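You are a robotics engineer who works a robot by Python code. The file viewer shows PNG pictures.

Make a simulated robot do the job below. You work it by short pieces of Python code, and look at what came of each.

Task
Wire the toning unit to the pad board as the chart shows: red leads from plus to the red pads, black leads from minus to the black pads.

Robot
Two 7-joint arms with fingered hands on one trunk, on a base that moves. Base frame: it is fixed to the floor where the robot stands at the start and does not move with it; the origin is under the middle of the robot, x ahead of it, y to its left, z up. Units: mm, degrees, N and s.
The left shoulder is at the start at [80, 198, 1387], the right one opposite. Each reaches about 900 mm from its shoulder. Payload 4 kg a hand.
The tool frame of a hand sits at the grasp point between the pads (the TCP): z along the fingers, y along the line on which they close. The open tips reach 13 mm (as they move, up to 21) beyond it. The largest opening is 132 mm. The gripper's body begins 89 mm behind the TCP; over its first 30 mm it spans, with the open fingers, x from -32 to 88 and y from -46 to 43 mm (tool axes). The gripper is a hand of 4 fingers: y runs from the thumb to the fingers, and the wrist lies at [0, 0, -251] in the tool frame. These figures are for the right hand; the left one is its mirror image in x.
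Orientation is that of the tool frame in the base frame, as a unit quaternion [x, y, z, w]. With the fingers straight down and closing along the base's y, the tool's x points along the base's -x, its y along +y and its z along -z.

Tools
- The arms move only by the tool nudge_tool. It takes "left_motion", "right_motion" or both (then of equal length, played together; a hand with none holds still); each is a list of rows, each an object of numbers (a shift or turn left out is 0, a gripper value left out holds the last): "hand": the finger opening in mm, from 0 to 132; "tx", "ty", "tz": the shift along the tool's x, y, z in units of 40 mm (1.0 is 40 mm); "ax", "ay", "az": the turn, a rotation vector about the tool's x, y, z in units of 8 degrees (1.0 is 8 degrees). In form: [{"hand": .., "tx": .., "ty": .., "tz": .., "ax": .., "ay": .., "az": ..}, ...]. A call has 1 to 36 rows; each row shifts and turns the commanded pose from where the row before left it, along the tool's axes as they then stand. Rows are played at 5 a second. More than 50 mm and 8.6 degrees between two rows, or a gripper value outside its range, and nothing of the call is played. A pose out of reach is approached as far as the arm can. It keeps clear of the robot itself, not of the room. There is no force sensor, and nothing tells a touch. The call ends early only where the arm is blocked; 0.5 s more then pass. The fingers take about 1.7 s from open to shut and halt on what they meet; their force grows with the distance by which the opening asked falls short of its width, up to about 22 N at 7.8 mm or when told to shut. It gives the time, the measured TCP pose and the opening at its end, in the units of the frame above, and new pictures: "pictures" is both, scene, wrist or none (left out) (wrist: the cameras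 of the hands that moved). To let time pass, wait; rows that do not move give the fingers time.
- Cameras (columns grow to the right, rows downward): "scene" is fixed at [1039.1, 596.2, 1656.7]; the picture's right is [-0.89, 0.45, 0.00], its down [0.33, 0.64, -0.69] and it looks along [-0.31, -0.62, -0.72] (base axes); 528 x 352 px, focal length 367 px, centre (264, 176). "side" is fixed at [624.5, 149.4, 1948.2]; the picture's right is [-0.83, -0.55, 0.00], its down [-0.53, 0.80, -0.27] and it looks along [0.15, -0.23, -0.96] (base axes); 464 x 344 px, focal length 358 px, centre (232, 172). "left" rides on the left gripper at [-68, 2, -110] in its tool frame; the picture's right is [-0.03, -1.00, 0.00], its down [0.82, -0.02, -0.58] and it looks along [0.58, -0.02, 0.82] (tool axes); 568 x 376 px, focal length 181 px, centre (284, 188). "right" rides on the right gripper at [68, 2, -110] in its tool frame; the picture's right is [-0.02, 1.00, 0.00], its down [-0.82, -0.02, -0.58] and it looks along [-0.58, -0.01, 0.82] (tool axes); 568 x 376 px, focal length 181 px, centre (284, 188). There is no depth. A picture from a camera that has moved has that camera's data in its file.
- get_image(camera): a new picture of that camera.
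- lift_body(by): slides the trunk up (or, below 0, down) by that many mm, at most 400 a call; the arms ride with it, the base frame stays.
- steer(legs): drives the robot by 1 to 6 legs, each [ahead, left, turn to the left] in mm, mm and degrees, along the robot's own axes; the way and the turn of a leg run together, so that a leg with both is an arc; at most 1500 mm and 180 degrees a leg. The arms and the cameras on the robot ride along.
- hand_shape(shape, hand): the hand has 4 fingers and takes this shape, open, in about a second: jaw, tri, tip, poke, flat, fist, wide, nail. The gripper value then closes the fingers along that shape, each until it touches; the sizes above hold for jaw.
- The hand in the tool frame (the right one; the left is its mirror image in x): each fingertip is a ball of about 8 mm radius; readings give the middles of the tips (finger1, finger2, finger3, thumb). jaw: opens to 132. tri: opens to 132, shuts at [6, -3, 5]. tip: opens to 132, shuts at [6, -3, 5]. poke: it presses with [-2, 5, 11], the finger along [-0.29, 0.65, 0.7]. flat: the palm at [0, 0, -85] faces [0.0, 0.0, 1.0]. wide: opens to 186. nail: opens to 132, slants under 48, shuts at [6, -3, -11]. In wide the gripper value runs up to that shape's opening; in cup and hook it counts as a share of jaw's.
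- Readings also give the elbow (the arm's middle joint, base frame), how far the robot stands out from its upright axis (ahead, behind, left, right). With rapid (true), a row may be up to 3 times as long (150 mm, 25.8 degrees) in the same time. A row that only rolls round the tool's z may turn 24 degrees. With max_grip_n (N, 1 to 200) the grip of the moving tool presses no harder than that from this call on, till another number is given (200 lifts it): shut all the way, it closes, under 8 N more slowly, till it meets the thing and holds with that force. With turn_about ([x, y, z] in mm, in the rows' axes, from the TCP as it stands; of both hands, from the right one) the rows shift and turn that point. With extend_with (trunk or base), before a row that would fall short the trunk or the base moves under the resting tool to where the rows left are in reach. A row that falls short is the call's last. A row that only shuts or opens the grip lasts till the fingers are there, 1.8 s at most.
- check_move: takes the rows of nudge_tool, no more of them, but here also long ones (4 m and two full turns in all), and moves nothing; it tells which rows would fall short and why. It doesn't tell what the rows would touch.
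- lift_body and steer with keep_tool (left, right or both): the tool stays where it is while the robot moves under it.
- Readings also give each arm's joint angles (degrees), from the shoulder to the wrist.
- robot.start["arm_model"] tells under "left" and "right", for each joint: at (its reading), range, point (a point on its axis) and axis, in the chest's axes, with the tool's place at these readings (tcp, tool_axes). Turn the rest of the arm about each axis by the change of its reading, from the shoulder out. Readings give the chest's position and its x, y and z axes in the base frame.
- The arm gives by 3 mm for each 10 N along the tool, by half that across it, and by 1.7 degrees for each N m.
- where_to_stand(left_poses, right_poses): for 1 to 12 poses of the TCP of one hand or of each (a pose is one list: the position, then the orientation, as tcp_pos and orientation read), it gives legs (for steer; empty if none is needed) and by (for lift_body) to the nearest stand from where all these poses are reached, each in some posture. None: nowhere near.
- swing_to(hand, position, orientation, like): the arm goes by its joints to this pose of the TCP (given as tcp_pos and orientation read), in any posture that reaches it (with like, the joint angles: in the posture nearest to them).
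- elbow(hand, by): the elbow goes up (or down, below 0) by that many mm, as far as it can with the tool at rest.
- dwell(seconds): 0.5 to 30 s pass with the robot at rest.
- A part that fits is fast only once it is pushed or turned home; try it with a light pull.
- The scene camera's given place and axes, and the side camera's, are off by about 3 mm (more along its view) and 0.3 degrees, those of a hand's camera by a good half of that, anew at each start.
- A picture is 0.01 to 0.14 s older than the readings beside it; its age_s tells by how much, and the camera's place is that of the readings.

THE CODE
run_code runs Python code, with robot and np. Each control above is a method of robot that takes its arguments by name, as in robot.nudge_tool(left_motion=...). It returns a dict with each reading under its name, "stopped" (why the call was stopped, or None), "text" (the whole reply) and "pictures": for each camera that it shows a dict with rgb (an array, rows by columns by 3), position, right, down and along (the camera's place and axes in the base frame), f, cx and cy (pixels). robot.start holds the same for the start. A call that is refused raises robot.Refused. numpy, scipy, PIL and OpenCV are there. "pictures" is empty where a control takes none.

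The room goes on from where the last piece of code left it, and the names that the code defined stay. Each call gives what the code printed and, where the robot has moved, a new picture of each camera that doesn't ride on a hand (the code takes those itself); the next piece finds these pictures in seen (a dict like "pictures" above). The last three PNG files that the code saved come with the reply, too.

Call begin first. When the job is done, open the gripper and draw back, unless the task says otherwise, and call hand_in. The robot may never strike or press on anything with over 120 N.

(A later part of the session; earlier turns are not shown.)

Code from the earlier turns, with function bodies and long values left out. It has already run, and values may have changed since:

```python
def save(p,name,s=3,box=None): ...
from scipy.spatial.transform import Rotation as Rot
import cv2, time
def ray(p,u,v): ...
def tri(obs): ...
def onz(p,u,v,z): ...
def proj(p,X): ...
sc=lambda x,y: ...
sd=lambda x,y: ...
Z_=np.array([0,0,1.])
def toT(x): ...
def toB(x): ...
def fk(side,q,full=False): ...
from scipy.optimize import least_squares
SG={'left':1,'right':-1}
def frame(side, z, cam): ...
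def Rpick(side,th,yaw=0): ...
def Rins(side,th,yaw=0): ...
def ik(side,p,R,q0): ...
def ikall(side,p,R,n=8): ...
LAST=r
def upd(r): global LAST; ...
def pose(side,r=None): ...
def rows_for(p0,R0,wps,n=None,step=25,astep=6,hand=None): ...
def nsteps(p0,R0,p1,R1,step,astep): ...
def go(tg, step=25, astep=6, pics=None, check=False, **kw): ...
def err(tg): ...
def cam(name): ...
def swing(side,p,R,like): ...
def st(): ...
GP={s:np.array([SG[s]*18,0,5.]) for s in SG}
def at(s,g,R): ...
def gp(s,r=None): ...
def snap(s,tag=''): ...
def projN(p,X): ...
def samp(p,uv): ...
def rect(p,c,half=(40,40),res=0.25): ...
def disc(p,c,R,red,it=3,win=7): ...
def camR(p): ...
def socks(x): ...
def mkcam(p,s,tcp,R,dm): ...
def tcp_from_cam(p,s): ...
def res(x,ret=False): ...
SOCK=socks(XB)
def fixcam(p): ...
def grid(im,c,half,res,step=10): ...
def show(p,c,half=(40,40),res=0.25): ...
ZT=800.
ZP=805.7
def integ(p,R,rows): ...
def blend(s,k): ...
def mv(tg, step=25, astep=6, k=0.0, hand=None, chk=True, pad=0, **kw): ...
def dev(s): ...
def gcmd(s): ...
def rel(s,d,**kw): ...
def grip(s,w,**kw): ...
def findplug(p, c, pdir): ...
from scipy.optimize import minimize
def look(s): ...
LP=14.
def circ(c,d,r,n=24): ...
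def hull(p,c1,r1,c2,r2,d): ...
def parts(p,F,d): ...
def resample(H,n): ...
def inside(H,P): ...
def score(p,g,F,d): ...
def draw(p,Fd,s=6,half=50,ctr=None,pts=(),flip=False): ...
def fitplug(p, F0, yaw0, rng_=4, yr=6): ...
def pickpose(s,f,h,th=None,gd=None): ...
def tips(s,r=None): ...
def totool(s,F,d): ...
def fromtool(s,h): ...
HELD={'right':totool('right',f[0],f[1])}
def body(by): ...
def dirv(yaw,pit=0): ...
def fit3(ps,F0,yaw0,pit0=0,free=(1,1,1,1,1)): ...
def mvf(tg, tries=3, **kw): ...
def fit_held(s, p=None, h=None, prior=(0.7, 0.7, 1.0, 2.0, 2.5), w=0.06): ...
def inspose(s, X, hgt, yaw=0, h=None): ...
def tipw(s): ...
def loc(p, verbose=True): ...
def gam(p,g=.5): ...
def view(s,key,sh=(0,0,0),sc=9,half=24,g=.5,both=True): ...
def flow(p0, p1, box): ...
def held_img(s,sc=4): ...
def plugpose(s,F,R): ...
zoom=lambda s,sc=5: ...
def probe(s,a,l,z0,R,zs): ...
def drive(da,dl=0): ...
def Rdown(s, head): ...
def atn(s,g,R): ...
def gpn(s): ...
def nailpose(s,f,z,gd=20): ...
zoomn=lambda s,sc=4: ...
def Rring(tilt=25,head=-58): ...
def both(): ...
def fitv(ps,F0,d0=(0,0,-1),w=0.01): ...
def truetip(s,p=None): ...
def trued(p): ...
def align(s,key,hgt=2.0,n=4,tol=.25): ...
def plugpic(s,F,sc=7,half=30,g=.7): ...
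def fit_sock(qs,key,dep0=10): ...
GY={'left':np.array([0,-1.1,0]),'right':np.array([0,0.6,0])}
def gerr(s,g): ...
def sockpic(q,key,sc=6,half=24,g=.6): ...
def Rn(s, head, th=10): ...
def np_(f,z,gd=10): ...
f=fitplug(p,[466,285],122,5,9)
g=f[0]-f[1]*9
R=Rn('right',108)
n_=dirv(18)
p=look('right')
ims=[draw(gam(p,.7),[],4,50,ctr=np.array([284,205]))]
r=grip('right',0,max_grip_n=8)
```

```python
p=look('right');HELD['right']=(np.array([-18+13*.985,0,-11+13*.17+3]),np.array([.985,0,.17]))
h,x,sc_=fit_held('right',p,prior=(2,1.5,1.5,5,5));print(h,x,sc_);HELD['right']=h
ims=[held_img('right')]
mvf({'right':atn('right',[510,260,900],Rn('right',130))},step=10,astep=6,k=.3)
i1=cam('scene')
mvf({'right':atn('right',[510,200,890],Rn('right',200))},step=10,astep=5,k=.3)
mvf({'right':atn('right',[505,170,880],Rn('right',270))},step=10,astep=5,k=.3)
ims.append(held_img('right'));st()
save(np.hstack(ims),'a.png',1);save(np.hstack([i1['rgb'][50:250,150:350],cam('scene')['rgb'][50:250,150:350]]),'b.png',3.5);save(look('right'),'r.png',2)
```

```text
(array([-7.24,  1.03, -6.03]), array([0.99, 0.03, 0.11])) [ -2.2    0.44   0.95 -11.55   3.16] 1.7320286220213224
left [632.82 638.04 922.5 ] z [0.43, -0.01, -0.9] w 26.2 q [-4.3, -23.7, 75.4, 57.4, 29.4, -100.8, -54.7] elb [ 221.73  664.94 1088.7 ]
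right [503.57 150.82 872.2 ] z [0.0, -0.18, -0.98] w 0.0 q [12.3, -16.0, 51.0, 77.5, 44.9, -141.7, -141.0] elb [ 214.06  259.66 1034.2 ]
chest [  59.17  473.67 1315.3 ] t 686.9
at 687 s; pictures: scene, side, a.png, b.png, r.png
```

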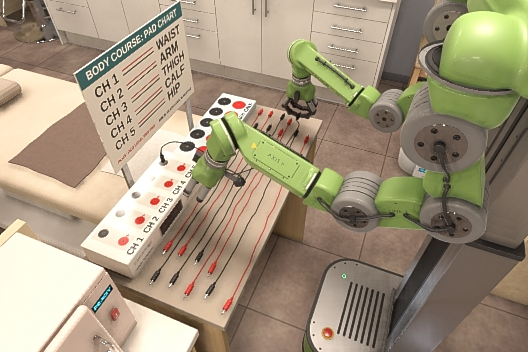

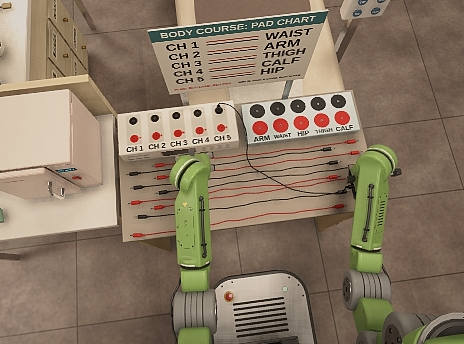

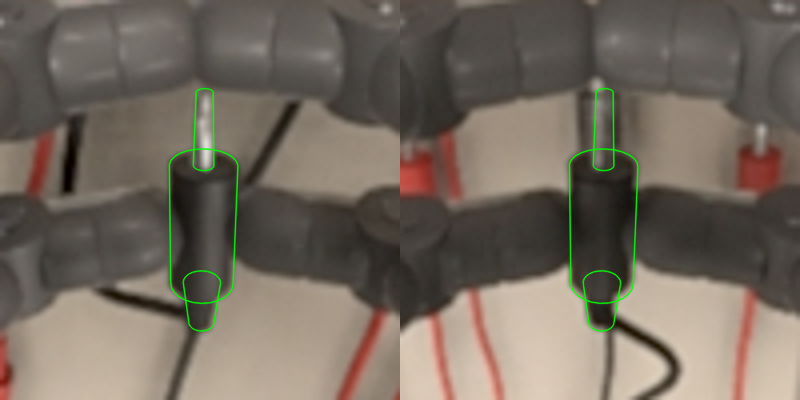

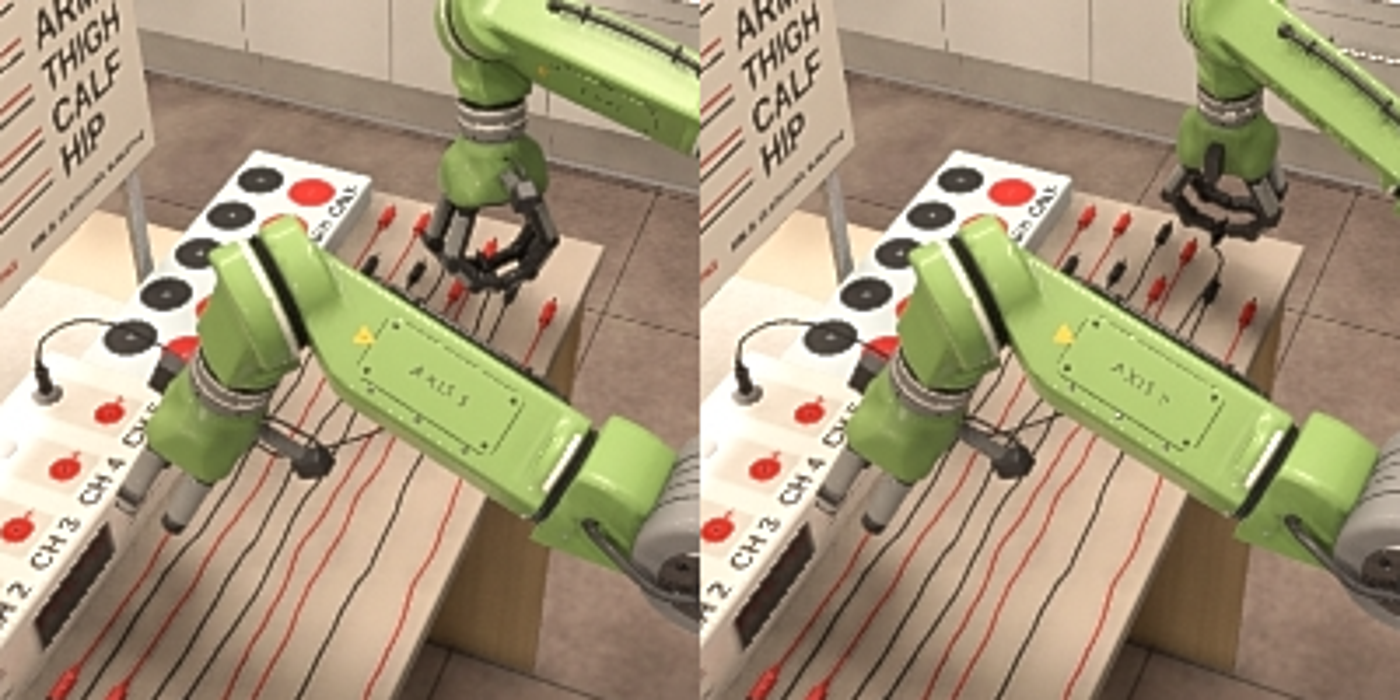

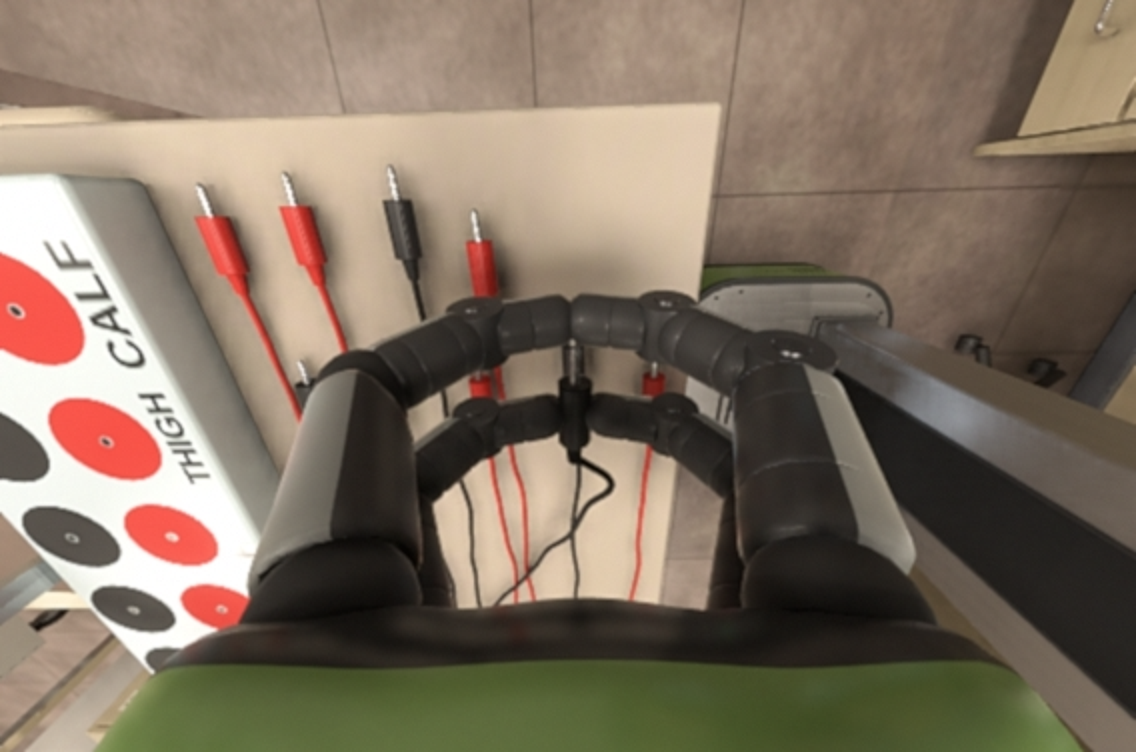

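```python
R=Rn('right',270)
mvf({'right':atn('right',[490,112,840],R)},step=8,k=.4)
mv({'right':atn('right',[490,118,818],R)},step=6,k=.4)
mv({'right':atn('right',[490,118,812],R)},step=3)
upd(robot.nudge_tool(right_motion=[{'hand':w} for w in (6,10,14,18,22,22,22,22)]))
ims=[zoomn('right')];upd(robot.dwell(seconds=1.5));ims.append(zoomn('right'))
grip('right',36);upd(robot.dwell(seconds=1.5));ims.append(zoomn('right'))
save(np.hstack(ims),'a.png',1)
```

```text
at 698 s; pictures: scene, side, a.png
```

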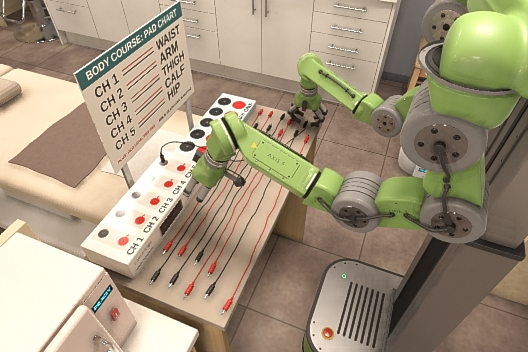

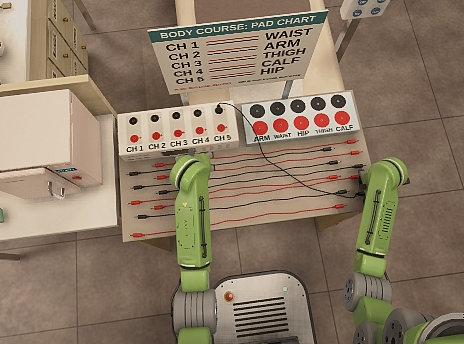

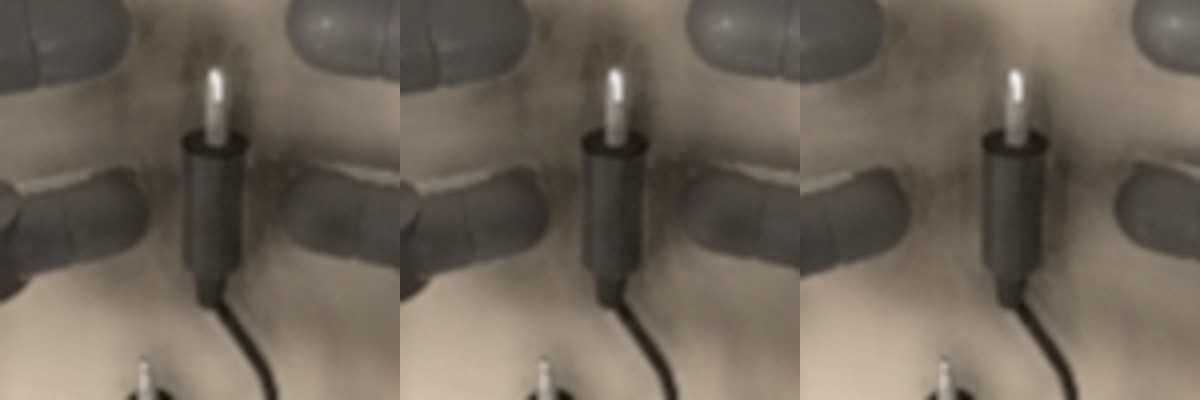

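```python
TH=72;GD=21.5;HC=8.3
def pickpose(s,f,h,th=None,gd=None):
    F,d=f[0],f[1];g=F-d*(gd or GD);R=Rpick(s,th or TH,f[2]-90*SG[s])
    return at(s,np.array([g[0],g[1],ZT+8+h])-R@GY[s],R)
def refit(s,f,r=3,yr=3,smin=1.6,p=None):
    p=p or look(s);n=fitplug(p,f[0],f[2],r,yr)
    print('  fit',n[0][:2],round(n[2],1),'score',round(n[3],1),'dev',dev(s)[:3])
    if n[3]<smin:
        save(draw(p,[n[:2]],5,70,pts=tips(s)),'a.png',1);raise RuntimeError('poor fit')
    return n,p
def approach(s,f,w=22):
    if abs(LAST[s+'_width']-w)>2.5: grip(s,w)
    mvf({s:pickpose(s,f,35)},step=18,astep=5,k=.4)
    mv({s:pickpose(s,f,13)},step=8,k=.4)
    return refit(s,f,4,6)
def fit_held(s,p=None,h=None,prior=(1.0,.8,.2,2.,2.),w=0.05):
    p=p or look(s);h=h or HELD[s];g=np.sqrt(p['rgb'][...,1].astype(float));P,R=p['tcp'],p['R']
    c0=h[0]-h[1]*GD;ex=np.cross([0,1,0],h[1]);B=np.stack([ex,[0,1,0],h[1]],1)
    def mk(x):
        d=Rot.from_rotvec(np.radians(ex*x[3]+np.array([0,1,0])*x[4])).apply(h[1]);return c0+B@x[:3]+d*GD,d
    def f(x):
        F,d=mk(x);return -score(p,g,P+R@F,R@d)+w*np.sum((x/np.array(prior))**2)/2
    x=np.zeros(5)
    for sc_ in(1,.5):
        r=minimize(f,x,method='Nelder-Mead',options=dict(initial_simplex=np.vstack([x,x+sc_*np.diag([1,1,.3,3,3.])]),xatol=.03,fatol=1e-3,maxiter=500));x=r.x
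    return mk(x),x,-r.fun
def offs(s,h=None):
    F,d=h or HELD[s];v=GP[s]-F;t=v@d;w=v-t*d
    return 'off-axis %.1f gd %.1f pitch %.1f yaw %.1f'%(-SG[s]*w[0]/np.hypot(d[2],d[1]),-t,np.degrees(np.arctan2(-SG[s]*d[0],d[2])),np.degrees(np.arcsin(d[1])))
def take(s,f,force=7):
    mv({s:pickpose(s,f,5)},step=4)
    f,p=refit(s,f,2,3)
    mv({s:pickpose(s,f,2)},step=4);mv({s:pickpose(s,f,-0.7)},step=2)
    p=look(s);dz=ZT+HC-gcmd(s)[2];p['position']=p['position']+Z_*dz;p['tcp']=p['tcp']+Z_*dz
    f2,p=refit(s,f,2,3,p=p);print('  l shift',((f2[0]-f[0])@f[1]).round(2))
    ims=[draw(gam(p,.7),[f2[:2]],4,45,pts=tips(s)+Z_*dz)]
    HELD[s]=(p['R'].T@(f2[0]-p['tcp']),p['R'].T@f2[1]);H0[s]=HELD[s]
    r=grip(s,0,max_grip_n=force);print('  grip',r[s+'_width'],r[s+'_fingertips'][1:3])
    p=look(s);ims.append(draw(gam(p,.7),[fromtool(s,HELD[s])],4,45))
    rel(s,-f2[1]*3+Z_*14,step=5)
    p=look(s);h,x,sc_=fit_held(s,p);print('  before',offs(s),'\n  after ',offs(s,h),round(sc_,1),LAST[s+'_fingertips'][1:3]);HELD[s]=h
    ims.append(draw(gam(p,.7),[fromtool(s,h)],4,45));return np.hstack(ims)
H0={}
rel('right',[0,0,40],step=10)
grip('right',132);upd(robot.hand_shape(shape='jaw',hand='right'));grip('right',22)
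f=(np.array([489.5,105,ZP]),dirv(-90),-90.)
f,p=approach('right',f);st()
save(draw(p,[f[:2]],5,80,pts=tips('right')),'a.png',1)
```

```text
fit [488.95 105.73] -92.2 score 3.6 dev [-0.77 -0.04  0.26]
left [632.8  638.32 922.5 ] z [0.43, -0.01, -0.9] w 26.2 q [-4.3, -23.7, 75.4, 57.4, 29.4, -100.8, -54.7] elb [ 221.73  664.94 1088.7 ]
right [488.82 125.62 840.1 ] z [0.0, -0.95, -0.31] w 21.6 q [-14.4, -6.4, 24.1, 63.8, -25.8, -125.2, -123.4] elb [198.52 291.32 999.2 ]
chest [  59.15  473.95 1315.3 ] t 708.5
at 708 s; pictures: scene, side, a.png
```

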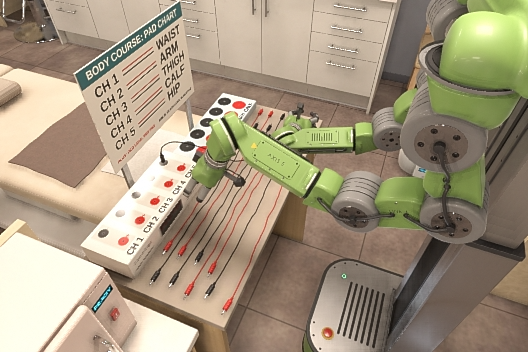

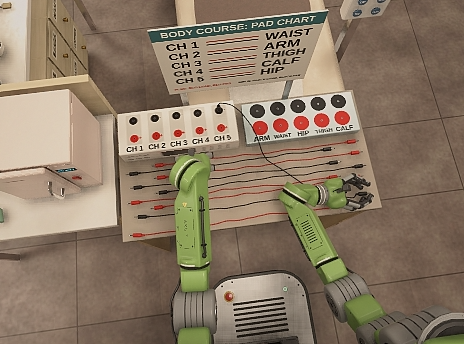

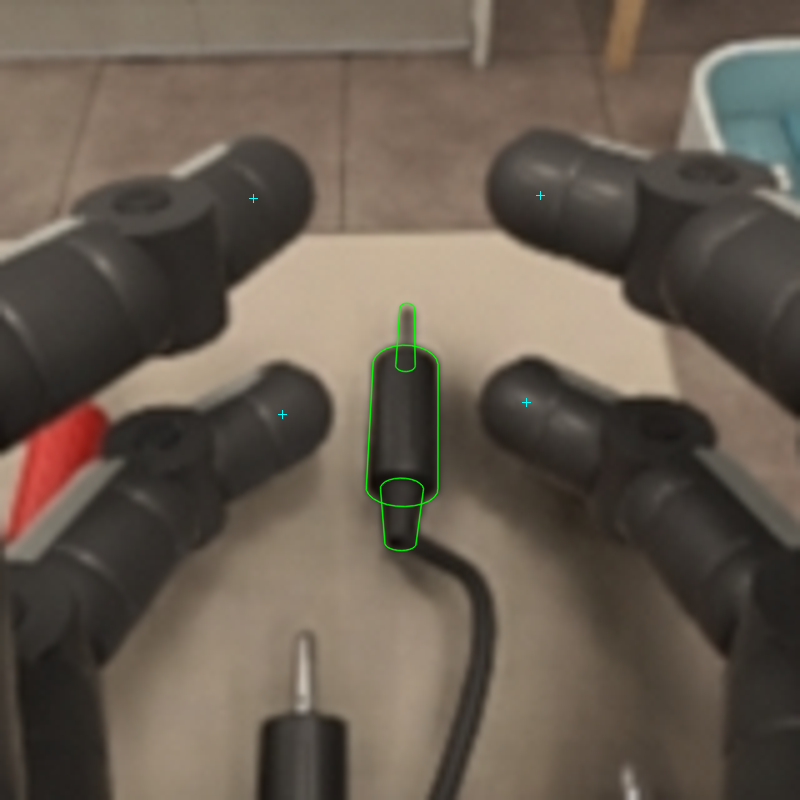

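```python
im=take('right',f);save(im,'a.png',1)
s='right'
def chk(s,tag=''):
    p=look(s);h,x,sc_=fit_held(s,p);print(tag,offs(s,h),'score',round(sc_,1),'w',LAST[s+'_width'],np.array(LAST[s+'_fingertips'])[1:3,1],'t',LAST['t']);return p,h,sc_
ims=[]
mvf({s:at(s,[540,190,880],Rpick(s,40))},step=16,astep=5,k=.3);p,h,sc_=chk(s);ims.append(draw(gam(p,.7),[fromtool(s,h)],4,45))
mvf({s:at(s,[680,270,910],Rins(s,72))},step=16,astep=5,k=.3);p,h,sc_=chk(s);ims.append(draw(gam(p,.7),[fromtool(s,h)],4,45))
save(np.hstack(ims),'b.png',1);st()
```

```text
fit [488.6  105.14] -92.1 score 3.6 dev [ 0.64  0.52 -0.26]
  fit [488.51 104.41] -92.4 score 3.7 dev [1.11 0.26 0.84]
  l shift 0.73
  grip 0.0 [[-17.7, 11.8, 5.7], [-18.7, -11.6, 6.2]]
  before off-axis 2.6 gd 22.2 pitch 18.0 yaw 0.3 
  after  off-axis 2.8 gd 22.3 pitch 17.5 yaw -0.1 3.1 [[-17.7, 11.8, 5.7], [-18.7, -11.6, 6.2]]
 off-axis 2.5 gd 22.4 pitch 16.6 yaw -0.3 score 2.6 w 1.0 [ 11.8 -11.6] t 714.7
 off-axis 2.6 gd 22.4 pitch 16.4 yaw -0.5 score 2.4 w 1.0 [ 11.8 -11.6] t 719.3
left [632.87 638.26 922.4 ] z [0.43, -0.01, -0.9] w 26.2 q [-4.3, -23.8, 76.0, 57.5, 29.7, -101.5, -54.4] elb [ 224.03  665.45 1078.5 ]
right [662.68 270.76 908.8 ] z [0.31, -0.0, -0.95] w 1.0 q [0.3, -0.5, 51.2, 62.1, 38.9, -116.3, -51.9] elb [ 287.6   273.38 1065.5 ]
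chest [  60.41  473.12 1311.4 ] t 719.3
at 720 s; pictures: scene, side, a.png, b.png
```

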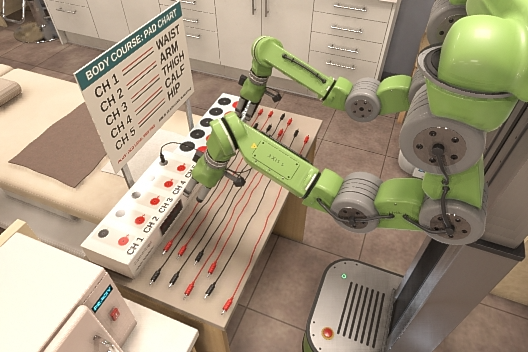

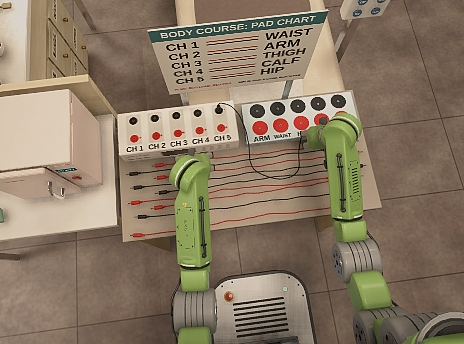

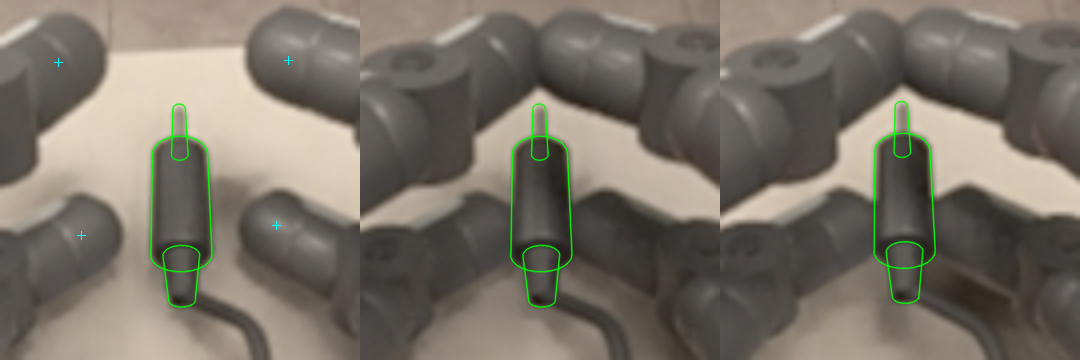

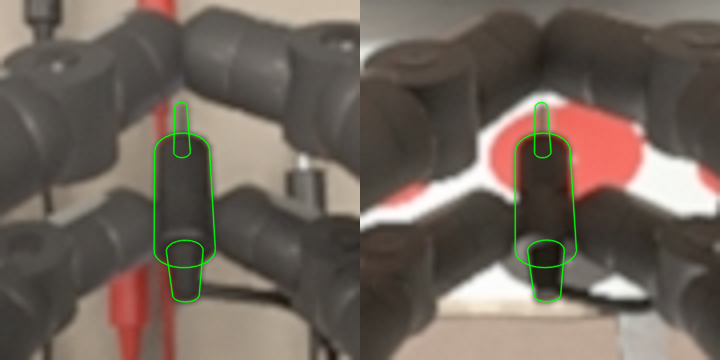

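```python
def tq(s):
    p=look(s);x=loc(p,False)
    if x is None: raise RuntimeError('no discs seen')
    q=dict(p);Rr=Rot.from_rotvec(np.radians(x[3:])).as_matrix();q['position']=p['tcp']+x[:3]+Rr@(p['position']-p['tcp'])
    for k in('right','down','along'): q[k]=Rr@p[k]
    q['tcp']=p['tcp']+x[:3];q['R']=Rr@p['R'];q['lag']=x[:3];F,d=HELD[s];q['F']=q['tcp']+q['R']@F;q['d']=q['R']@d;q['tip']=q['F']+q['d']*LP;return q
def ipic(q,key,sc=6,half=27,g=.6): return draw(gam(q,g),[(q['F'],q['d'])],sc,half,ctr=projN(q,q['F']-q['d']*6),flip=True,pts=[SOCK[key]])
def hover(s,key,yaw=0,side=None,hz=45):
    X=SOCK[key];side=side or (35 if s=='right' else -35)
    if key[0]=='U': W=X+[-24,0,0] if key[-1]=='k' else X+[-2,side*.8,0]
    else: W=X+[-12,side,0]
    mvf({s:inspose(s,W-[15,0,0],hz,yaw)},step=16,astep=4,k=.3)
    mv({s:inspose(s,W,14,yaw)},step=10,k=.3)
    p,h,sc_=chk(s,'hover');im=draw(gam(p,.6),[fromtool(s,h)],5,32,flip=True)
    if sc_<2.0 or np.linalg.norm(h[0]-HELD[s][0])>2.5: save(im,'a.png',1.5);raise RuntimeError('plug moved or poor fit')
    HELD[s]=h
    mv({s:inspose(s,X,12,yaw)},step=12)
    mv({s:inspose(s,X,5,yaw)},step=5)
    return im
def align(s,key,off=(0,0),hgt=2.2,n=5,tol=.3):
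    for i in range(n):
        q=tq(s);e=q['tip']-SOCK[key]-[off[0],off[1],hgt]
        if np.abs(e[:2]).max()<tol and abs(e[2])<1.2: break
        if i<n-1: rel(s,-e*[.8,.8,.7])
    print('  aligned',q['tip']-SOCK[key],'lag',q['lag'],i);return q
key='HIPk'
i0=hover(s,key);q=align(s,key);lag0=q['lag'][2];ims=[ipic(q,key)]
for dz in (2.5,2,2):
    rel(s,[0,0,-dz]);q=tq(s);print('tip',q['tip']-SOCK[key],'lag',q['lag']);ims.append(ipic(q,key))
save(np.hstack(ims),'a.png',1.1);save(i0,'b.png',1.3);save(q['rgb'][::-1,::-1],'c.png',2)
```

```text
hover off-axis 2.6 gd 22.4 pitch 16.0 yaw -0.3 score 3.6 w 1.0 [ 11.8 -11.6] t 726.3
  aligned [ 0.11 -0.26  2.19] lag [-0.32 -0.45 -0.09] 3
tip [ 0.25 -0.   -0.1 ] lag [-0.18 -0.25  0.12]
tip [ 0.59  0.22 -2.02] lag [ 0.16 -0.04  0.2 ]
tip [ 0.25 -0.82 -3.86] lag [-0.24 -1.07  0.33]
at 732 s; pictures: scene, side, a.png, b.png, c.png
```

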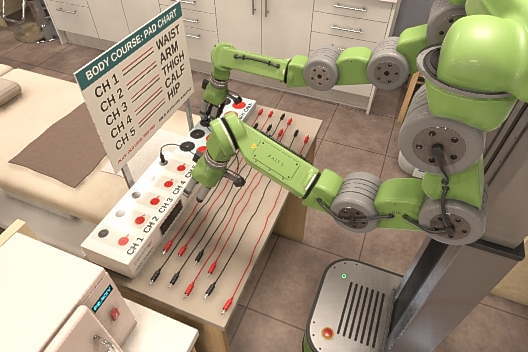

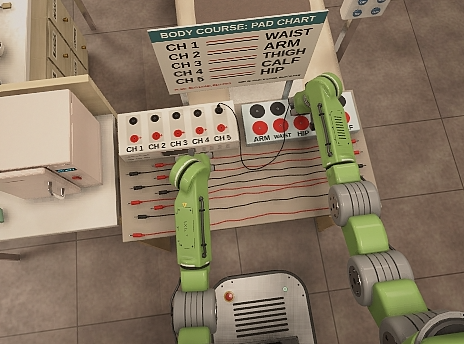

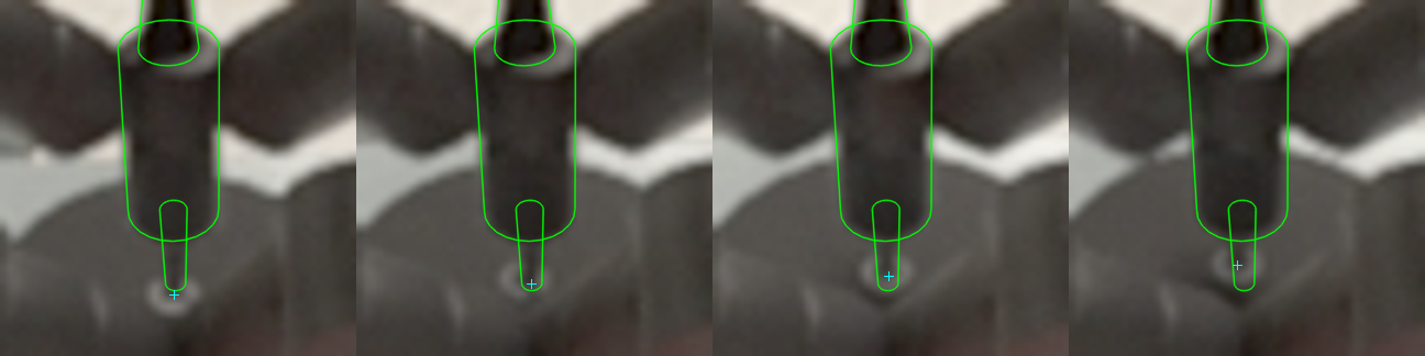

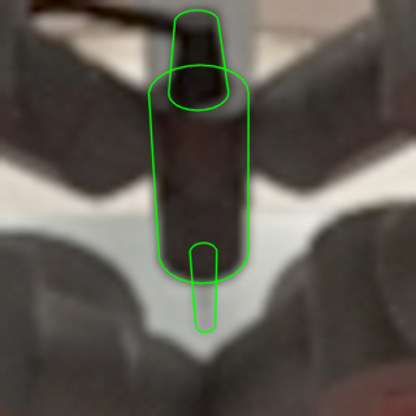

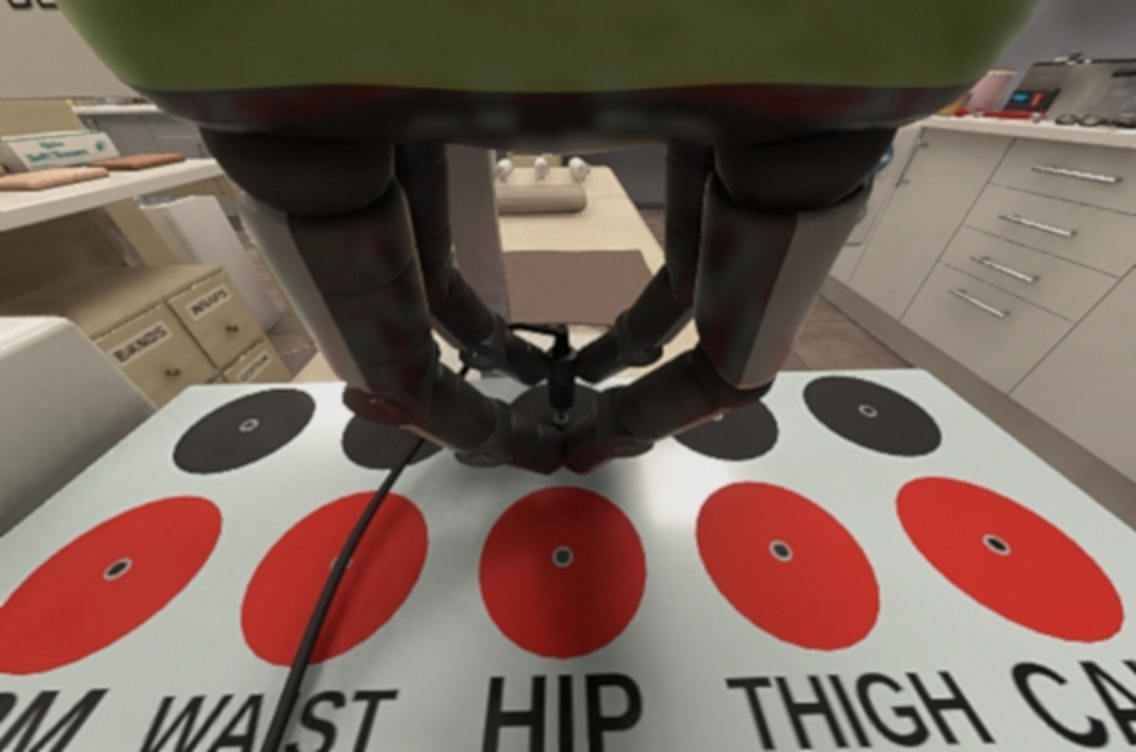

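```python
def home(s,key,lag0,force=16,verbose=True):
    grip(s,0,max_grip_n=force);q=tq(s);log=[]
    for i in range(12):
        e=q['tip']-SOCK[key];rel(s,[-e[0]*.4,-e[1]*.4,-(2 if e[2]>-8.5 else 1.2)]);q=tq(s);e=q['tip']-SOCK[key]
        log.append((round(float(e[2]),1),round(float(q['lag'][2]-lag0),1)))
        if q['lag'][2]-lag0>4.4 or e[2]<-12.5: break
    print('  push (depth,lag)',log,'xy',e[:2]);return q
def pull(s,key,lag0,q,amt=1.6):
    log=[]
    rel(s,[0,0,q['lag'][2]-lag0-.8],step=3);q=tq(s);log.append((round(float((q['tip']-SOCK[key])[2]),2),round(float(q['lag'][2]-lag0),1)))
    for i in range(3):
        rel(s,[0,0,min(1.2,max(.5,q['lag'][2]-lag0+amt))]);q=tq(s);log.append((round(float((q['tip']-SOCK[key])[2]),2),round(float(q['lag'][2]-lag0),1)))
        if q['lag'][2]-lag0<-amt+.3: break
    print('  pull (depth,lag)',log);return q
q=home(s,key,lag0);ims=[ipic(q,key)]
q=pull(s,key,lag0,q);ims.append(ipic(q,key))
save(np.hstack(ims),'a.png',1.3)
```

```text
push (depth,lag) [(-5.4, 0.9), (-6.4, 1.8), (-9.2, 1.0), (-9.2, 2.2), (-10.0, 2.7), (-10.6, 3.2), (-11.0, 4.0), (-11.6, 4.6)] xy [ 0.81 -0.13]
Traceback (most recent call last):
  File "code90", line 17, in <module>
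    q=pull(s,key,lag0,q);ims.append(ipic(q,key))
  File "code90", line 13, in pull
    rel(s,[0,0,min(1.2,max(.5,q['lag'][2]-lag0+amt))]);q=tq(s);log.append((round(float((q['tip']-SOCK[key])[2]),2),round(float(q['lag'][2]-lag0),1)))
                                                         ~~^^^
  File "code89", line 4, in tq
    if x is None: raise RuntimeError('no discs seen')
                  ^^^^^^^^^^^^^^^^^^^^^^^^^^^^^^^^^^^
RuntimeError: no discs seen
at 738 s; pictures: scene, side
```

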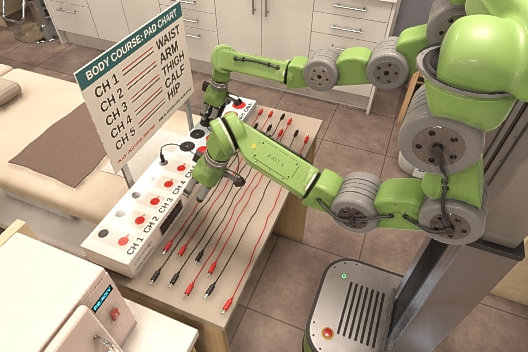

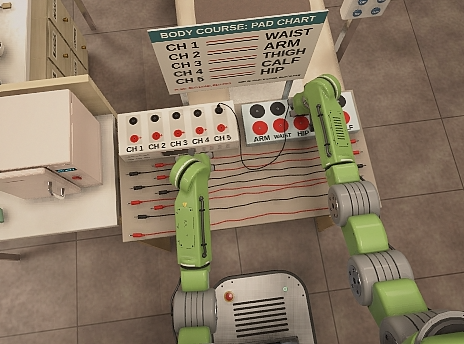

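```python
RD=lambda k:12.55 if k[0]=='U' else 25.4
def shiftcam(p,x):
    q=dict(p);Rr=Rot.from_rotvec(np.radians(x[3:])).as_matrix();q['position']=p['tcp']+x[:3]+Rr@(p['position']-p['tcp'])
    for k in('right','down','along'): q[k]=Rr@p[k]
    q['tcp']=p['tcp']+x[:3];q['R']=Rr@p['R'];q['lag']=x[:3];return q
def edges(q,win):
    an=np.linspace(0,2*np.pi,40,endpoint=False);u=np.stack([np.cos(an),np.sin(an),0*an],1);out=[]
    for k,c in SOCK.items():
        v=c-q['position']
        if np.linalg.norm(v)>300 or v@q['along']<35: continue
        R=RD(k);rr=np.arange(R-win,R+win,.2);S=samp(q,projN(q,c+u[:,None,:]*rr[None,:,None]));pts=[]
        for j in range(len(an)):
            a=S[j];g=a[:,1]
            if np.isnan(g).any(): continue
            ins=a[:4].mean(0);o=a[-4:].mean(0);lo,hi=ins[1],o[1]
            if hi-lo<28 or hi<1.45*lo or o[0]>1.35*o[1]: continue
            if (k[-1]=='r')!=(ins[0]>1.5*ins[1]): continue
            m=(lo+hi)/2;ii=np.where((g[:-1]<m)&(g[1:]>=m))[0]
            if len(ii)!=1: continue
            i=ii[0];pts.append(c+u[j]*(rr[i]+.2*(m-g[i])/(g[i+1]-g[i])))
        if len(pts)>=14: out.append((k,projN(q,np.array(pts))))
    return out
def loc(p,verbose=True,x0=None):
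    s=p['side'];x=np.zeros(6);x[:3]=p['tcpc']-p['tcp'] if x0 is None else x0
    for win in (5,3.2):
        ob=edges(shiftcam(p,x),win)
        if not ob: return None
        C=np.vstack([np.tile(SOCK[k],(len(uv),1)) for k,uv in ob]);Rr=np.concatenate([[RD(k)]*len(uv) for k,uv in ob]);UV=np.vstack([uv for k,uv in ob]);idx=np.concatenate([[i]*len(uv) for i,(k,uv) in enumerate(ob)])
        def f(y):
            q=shiftcam(p,y[:6]);d=q['along']+np.outer((UV[:,0]-q['cx'])/q['f'],q['right'])+np.outer((UV[:,1]-q['cy'])/q['f'],q['down'])
            t=(C[:,2]-q['position'][2])/d[:,2];X=q['position']+d*t[:,None];r=np.linalg.norm((X-C)[:,:2],axis=1)-Rr-y[6:][idx]
            sig=.22*np.linalg.norm(X-q['position'],axis=1)/120
            return np.r_[r/sig,(y[:3]-(p['tcpc']-p['tcp']))/1.2,y[3:6]/.2,y[6:]/.25]
        r=least_squares(f,np.r_[x,np.zeros(len(ob))],loss='cauchy',f_scale=1.5);x=r.x[:6]
    if verbose: print('  loc',[(k,len(uv)) for k,uv in ob],x,'med res',np.median(np.abs(r.fun[:len(UV)])).round(2))
    return x
for i in range(2):
    t0=time.time();p=look(s);x=loc(p);print(time.time()-t0)
q=tq(s);print(q['tip']-SOCK[key],q['lag'])
save(q['rgb'][::-1,::-1],'c.png',2);save(ipic(q,key),'a.png',1.5)
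```

```text
loc [('ARMr', 30), ('ARMk', 40), ('WAISTr', 39), ('WAISTk', 16), ('HIPr', 38), ('THIGHr', 40), ('THIGHk', 19), ('CALFr', 33), ('CALFk', 40)] [-0.74 -0.22 -1.56 -0.17 -0.03  0.13] med res 0.2
0.7453005313873291
  loc [('ARMr', 30), ('ARMk', 40), ('WAISTr', 39), ('WAISTk', 16), ('HIPr', 38), ('THIGHr', 40), ('THIGHk', 19), ('CALFr', 33), ('CALFk', 40)] [-0.74 -0.23 -1.56 -0.17 -0.03  0.13] med res 0.2
0.5323140621185303
[ -0.62   0.48 -10.36] [-0.74 -0.22 -1.56]
at 738 s; pictures: c.png, a.png
```

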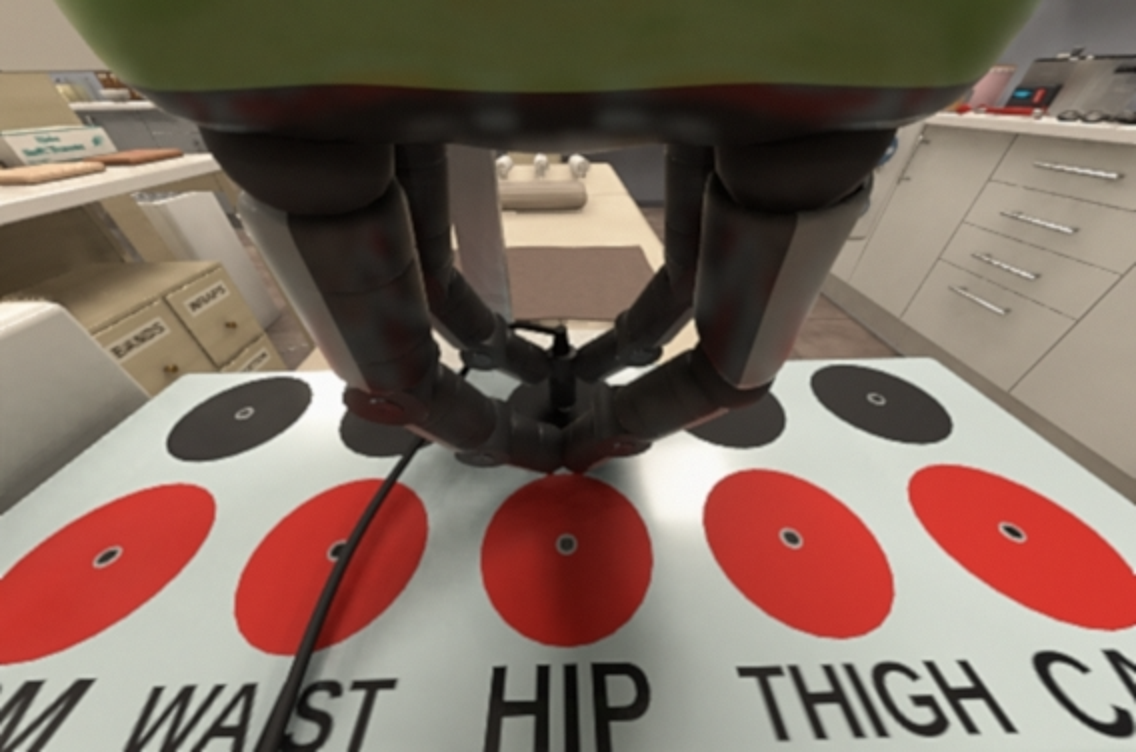

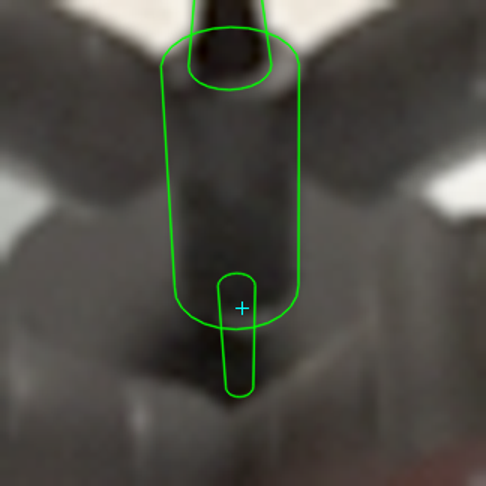

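```python
def release(s,key,yaw=0,q=None,lag0=0):
    if q is not None: rel(s,[0,0,q['lag'][2]-lag0])
    grip(s,25)
    rel(s,-dirv(yaw)*14+Z_*22,step=6)
    q=tq(s);x,Fd=fit_sock([q],key);print('  seated fit depth %.1f tilt %.1f %.1f'%tuple(x))
    im=draw(gam(q,.6),[Fd],6,27,ctr=projN(q,SOCK[key]+Z_*14),flip=True)
    rel(s,-dirv(yaw)*25+Z_*45,step=12);return im
DONE=['U5k','HIPk']
im=release('right',key,0,q)
mvf({'right':at('right',[640,200,960],Rins('right',72,30))},step=18,k=.3)
def regrip(s,key,th=72,yaw=0,gd=20,force=16):
    R=Rins(s,th,yaw);g=SOCK[key]+Z_*(4+gd)
    if abs(LAST[s+'_width']-25)>2.5: grip(s,25)
    mvf({s:at(s,g-R@GY[s]-dirv(yaw)*35+Z_*50,R)},step=16,k=.3)
    mv({s:at(s,g-R@GY[s]-dirv(yaw)*14+Z_*18,R)},step=8)
    mv({s:at(s,g-R@GY[s],R)},step=5)
    for i in range(3):
        q=tq(s);e=q['tcp']+q['R']@(GP[s]+GY[s])-g
        if np.abs(e).max()<.5: break
        rel(s,-e*.8)
    lag0=q['lag'][2];print('  regrip err',e,'lag0',lag0.round(2))
    HELD[s]=(q['R'].T@(SOCK[key]+Z_*4-q['tcp']),q['R'].T@-Z_)
    grip(s,0,max_grip_n=force);return tq(s),lag0
body(-20)
s='left';key='U5k'
q,lag0=regrip(s,key)
q=pull(s,key,lag0,q)
save(np.hstack([im,ipic(q,key)]),'a.png',1.3);st()
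```

```text
seated fit depth 8.4 tilt -1.7 -2.1
  regrip err [-0.63 -0.06 -0.19] lag0 0.73
  pull (depth,lag) [(-9.97, 0.8), (-9.94, -0.4), (-9.76, -1.4)]
left [792.68 548.49 898.2 ] z [0.31, 0.0, -0.95] w 0.1 q [-11.6, 39.9, 35.7, 18.6, 23.3, -91.3, -50.8] elb [ 412.21  609.86 1151.7 ]
right [622.83 189.86 936.3 ] z [0.27, 0.16, -0.95] w 24.5 q [16.4, -4.2, 61.9, 61.5, 63.3, -134.0, -81.9] elb [ 277.82  233.78 1059.5 ]
chest [  61.54  472.13 1287.7 ] t 758.5
at 758 s; pictures: scene, side, a.png
```

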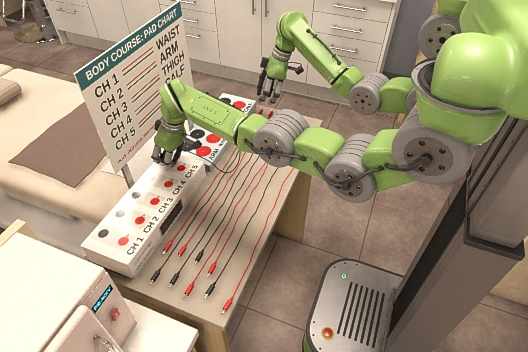

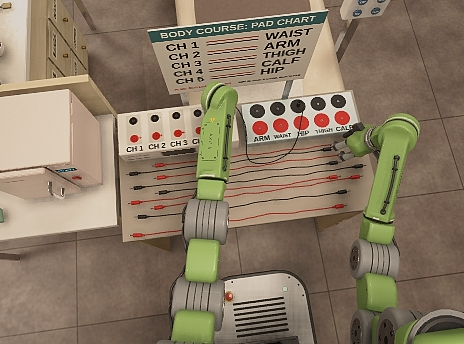

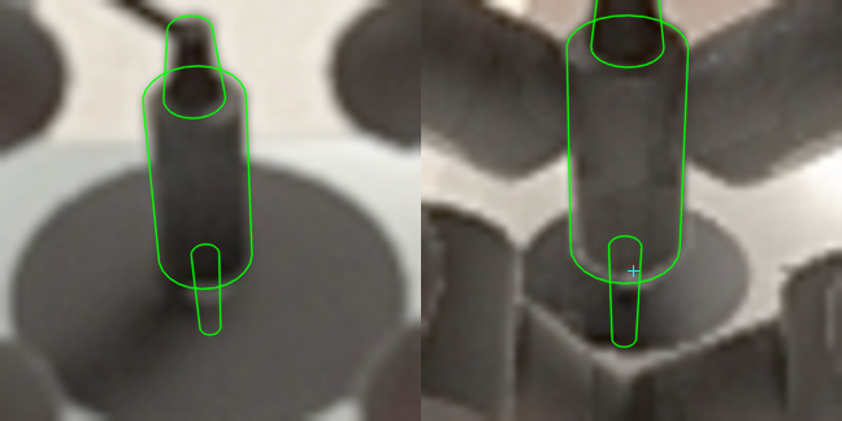

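```python
im=release('left',key,0,q,lag0)
mvf({'left':at('left',[620,760,960],Rins('left',72,-30))},step=18,k=.3)
def survey(s,l,a=735,th=85,z=None,res=.4):
    zz=874.76 if l>480 else 833.66
    if LAST[s+'_width']<80: grip(s,100)
    mvf({s:at(s,[a,l,z or zz+125],Rins(s,th))},step=20,k=.3)
    q=tq(s) if s in HELD else None
    return q
qa=survey('right',385,a=740,z=965)
qb=survey('right',300,a=740,z=965)
save(np.vstack([gam(qa,.8)['rgb'][::-1,::-1][120:],gam(qb,.8)['rgb'][::-1,::-1][120:]]),'a.png',2)
save(np.hstack([show(q,[770,370,835.4],(80,120),.4) for q in (qa,qb)]),'b.png',1)
```

```text
seated fit depth 8.1 tilt -0.1 -2.9
at 774 s; pictures: scene, side, a.png, b.png
```

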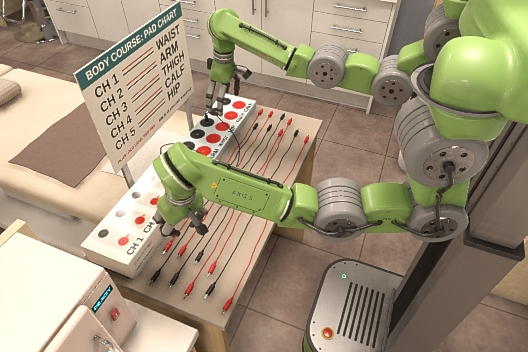

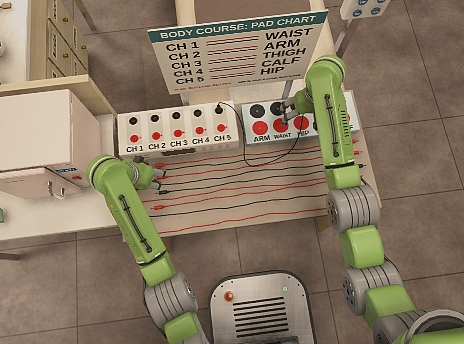

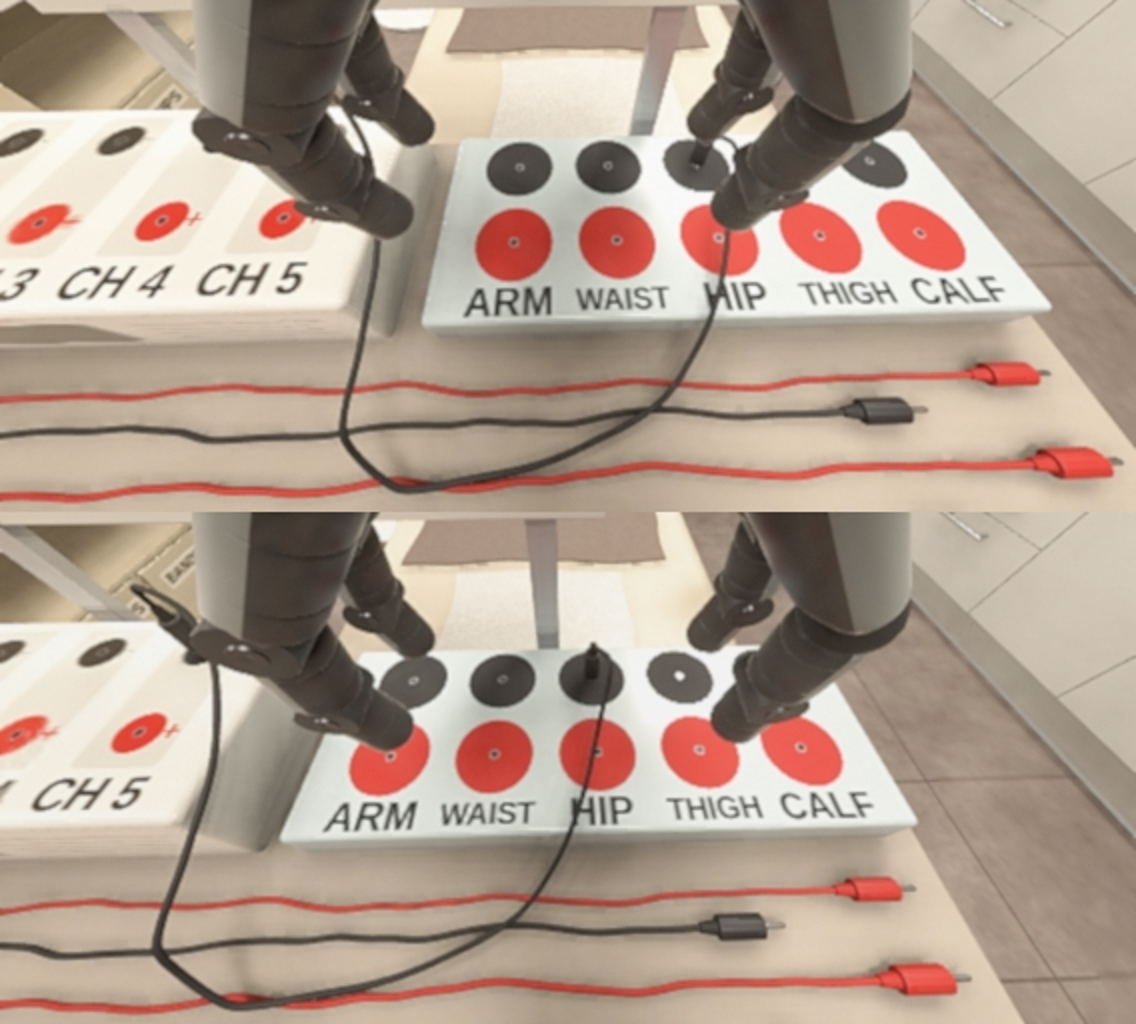

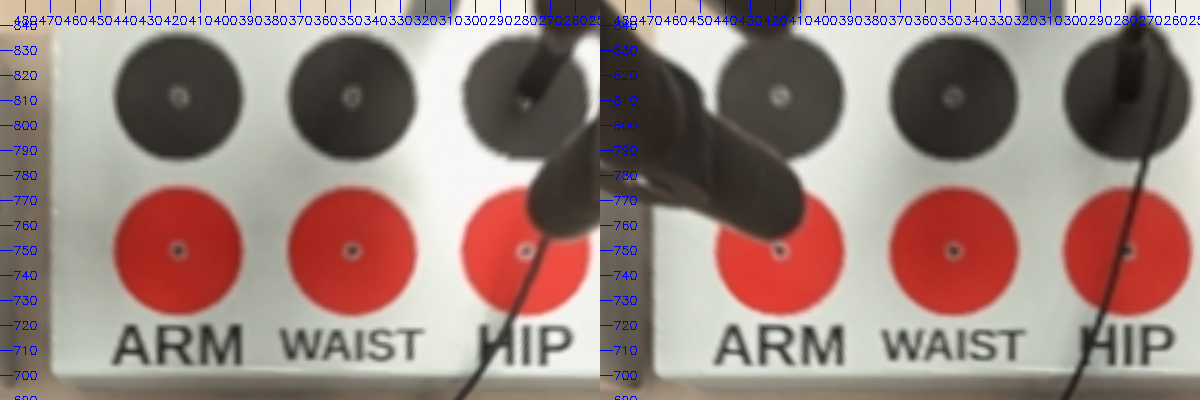

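```python
def approach(s,f,w=22,rg=8,yr=12):
    if abs(LAST[s+'_width']-w)>2.5: grip(s,w)
    mvf({s:pickpose(s,f,70,th=55)},step=22,astep=6,k=.4)
    mv({s:pickpose(s,f,32,th=65)},step=14,astep=4,k=.4)
    f,p=refit(s,f,rg,yr)
    mv({s:pickpose(s,f,13)},step=8,astep=3,k=.4)
    return refit(s,f,3,3)
def F_(a,l,yaw): return (np.array([a,l,ZP]),dirv(yaw),float(yaw))
mvf({'right':at('right',[600,220,950],Rpick('right',30)),'left':at('left',[560,820,930],Rpick('left',30))},step=22,k=.3)
body(25)
f,p=approach('right',F_(459.5,187,-90));st()
save(draw(p,[f[:2]],4,100,pts=tips('right')),'a.png',1)
```

```text
fit [459.28 188.73] -88.1 score 2.9 dev [ 0.1  -0.55 -0.32]
  fit [458.91 188.41] -88.6 score 3.0 dev [ 0.55  0.69 -0.22]
left [559.05 833.34 967.6 ] z [0.0, 0.5, -0.86] w 25.5 q [5.1, -8.9, 64.5, 61.8, 24.5, -143.8, -141.5] elb [ 269.07  681.29 1076.9 ]
right [460.12 210.59 839.3 ] z [0.04, -0.95, -0.31] w 21.6 q [-29.2, -17.7, 51.6, 41.3, -9.3, -141.4, -101.5] elb [ 198.15  311.78 1031.  ]
chest [  59.18  473.53 1308.7 ] t 785.2
at 785 s; pictures: scene, side, a.png
```

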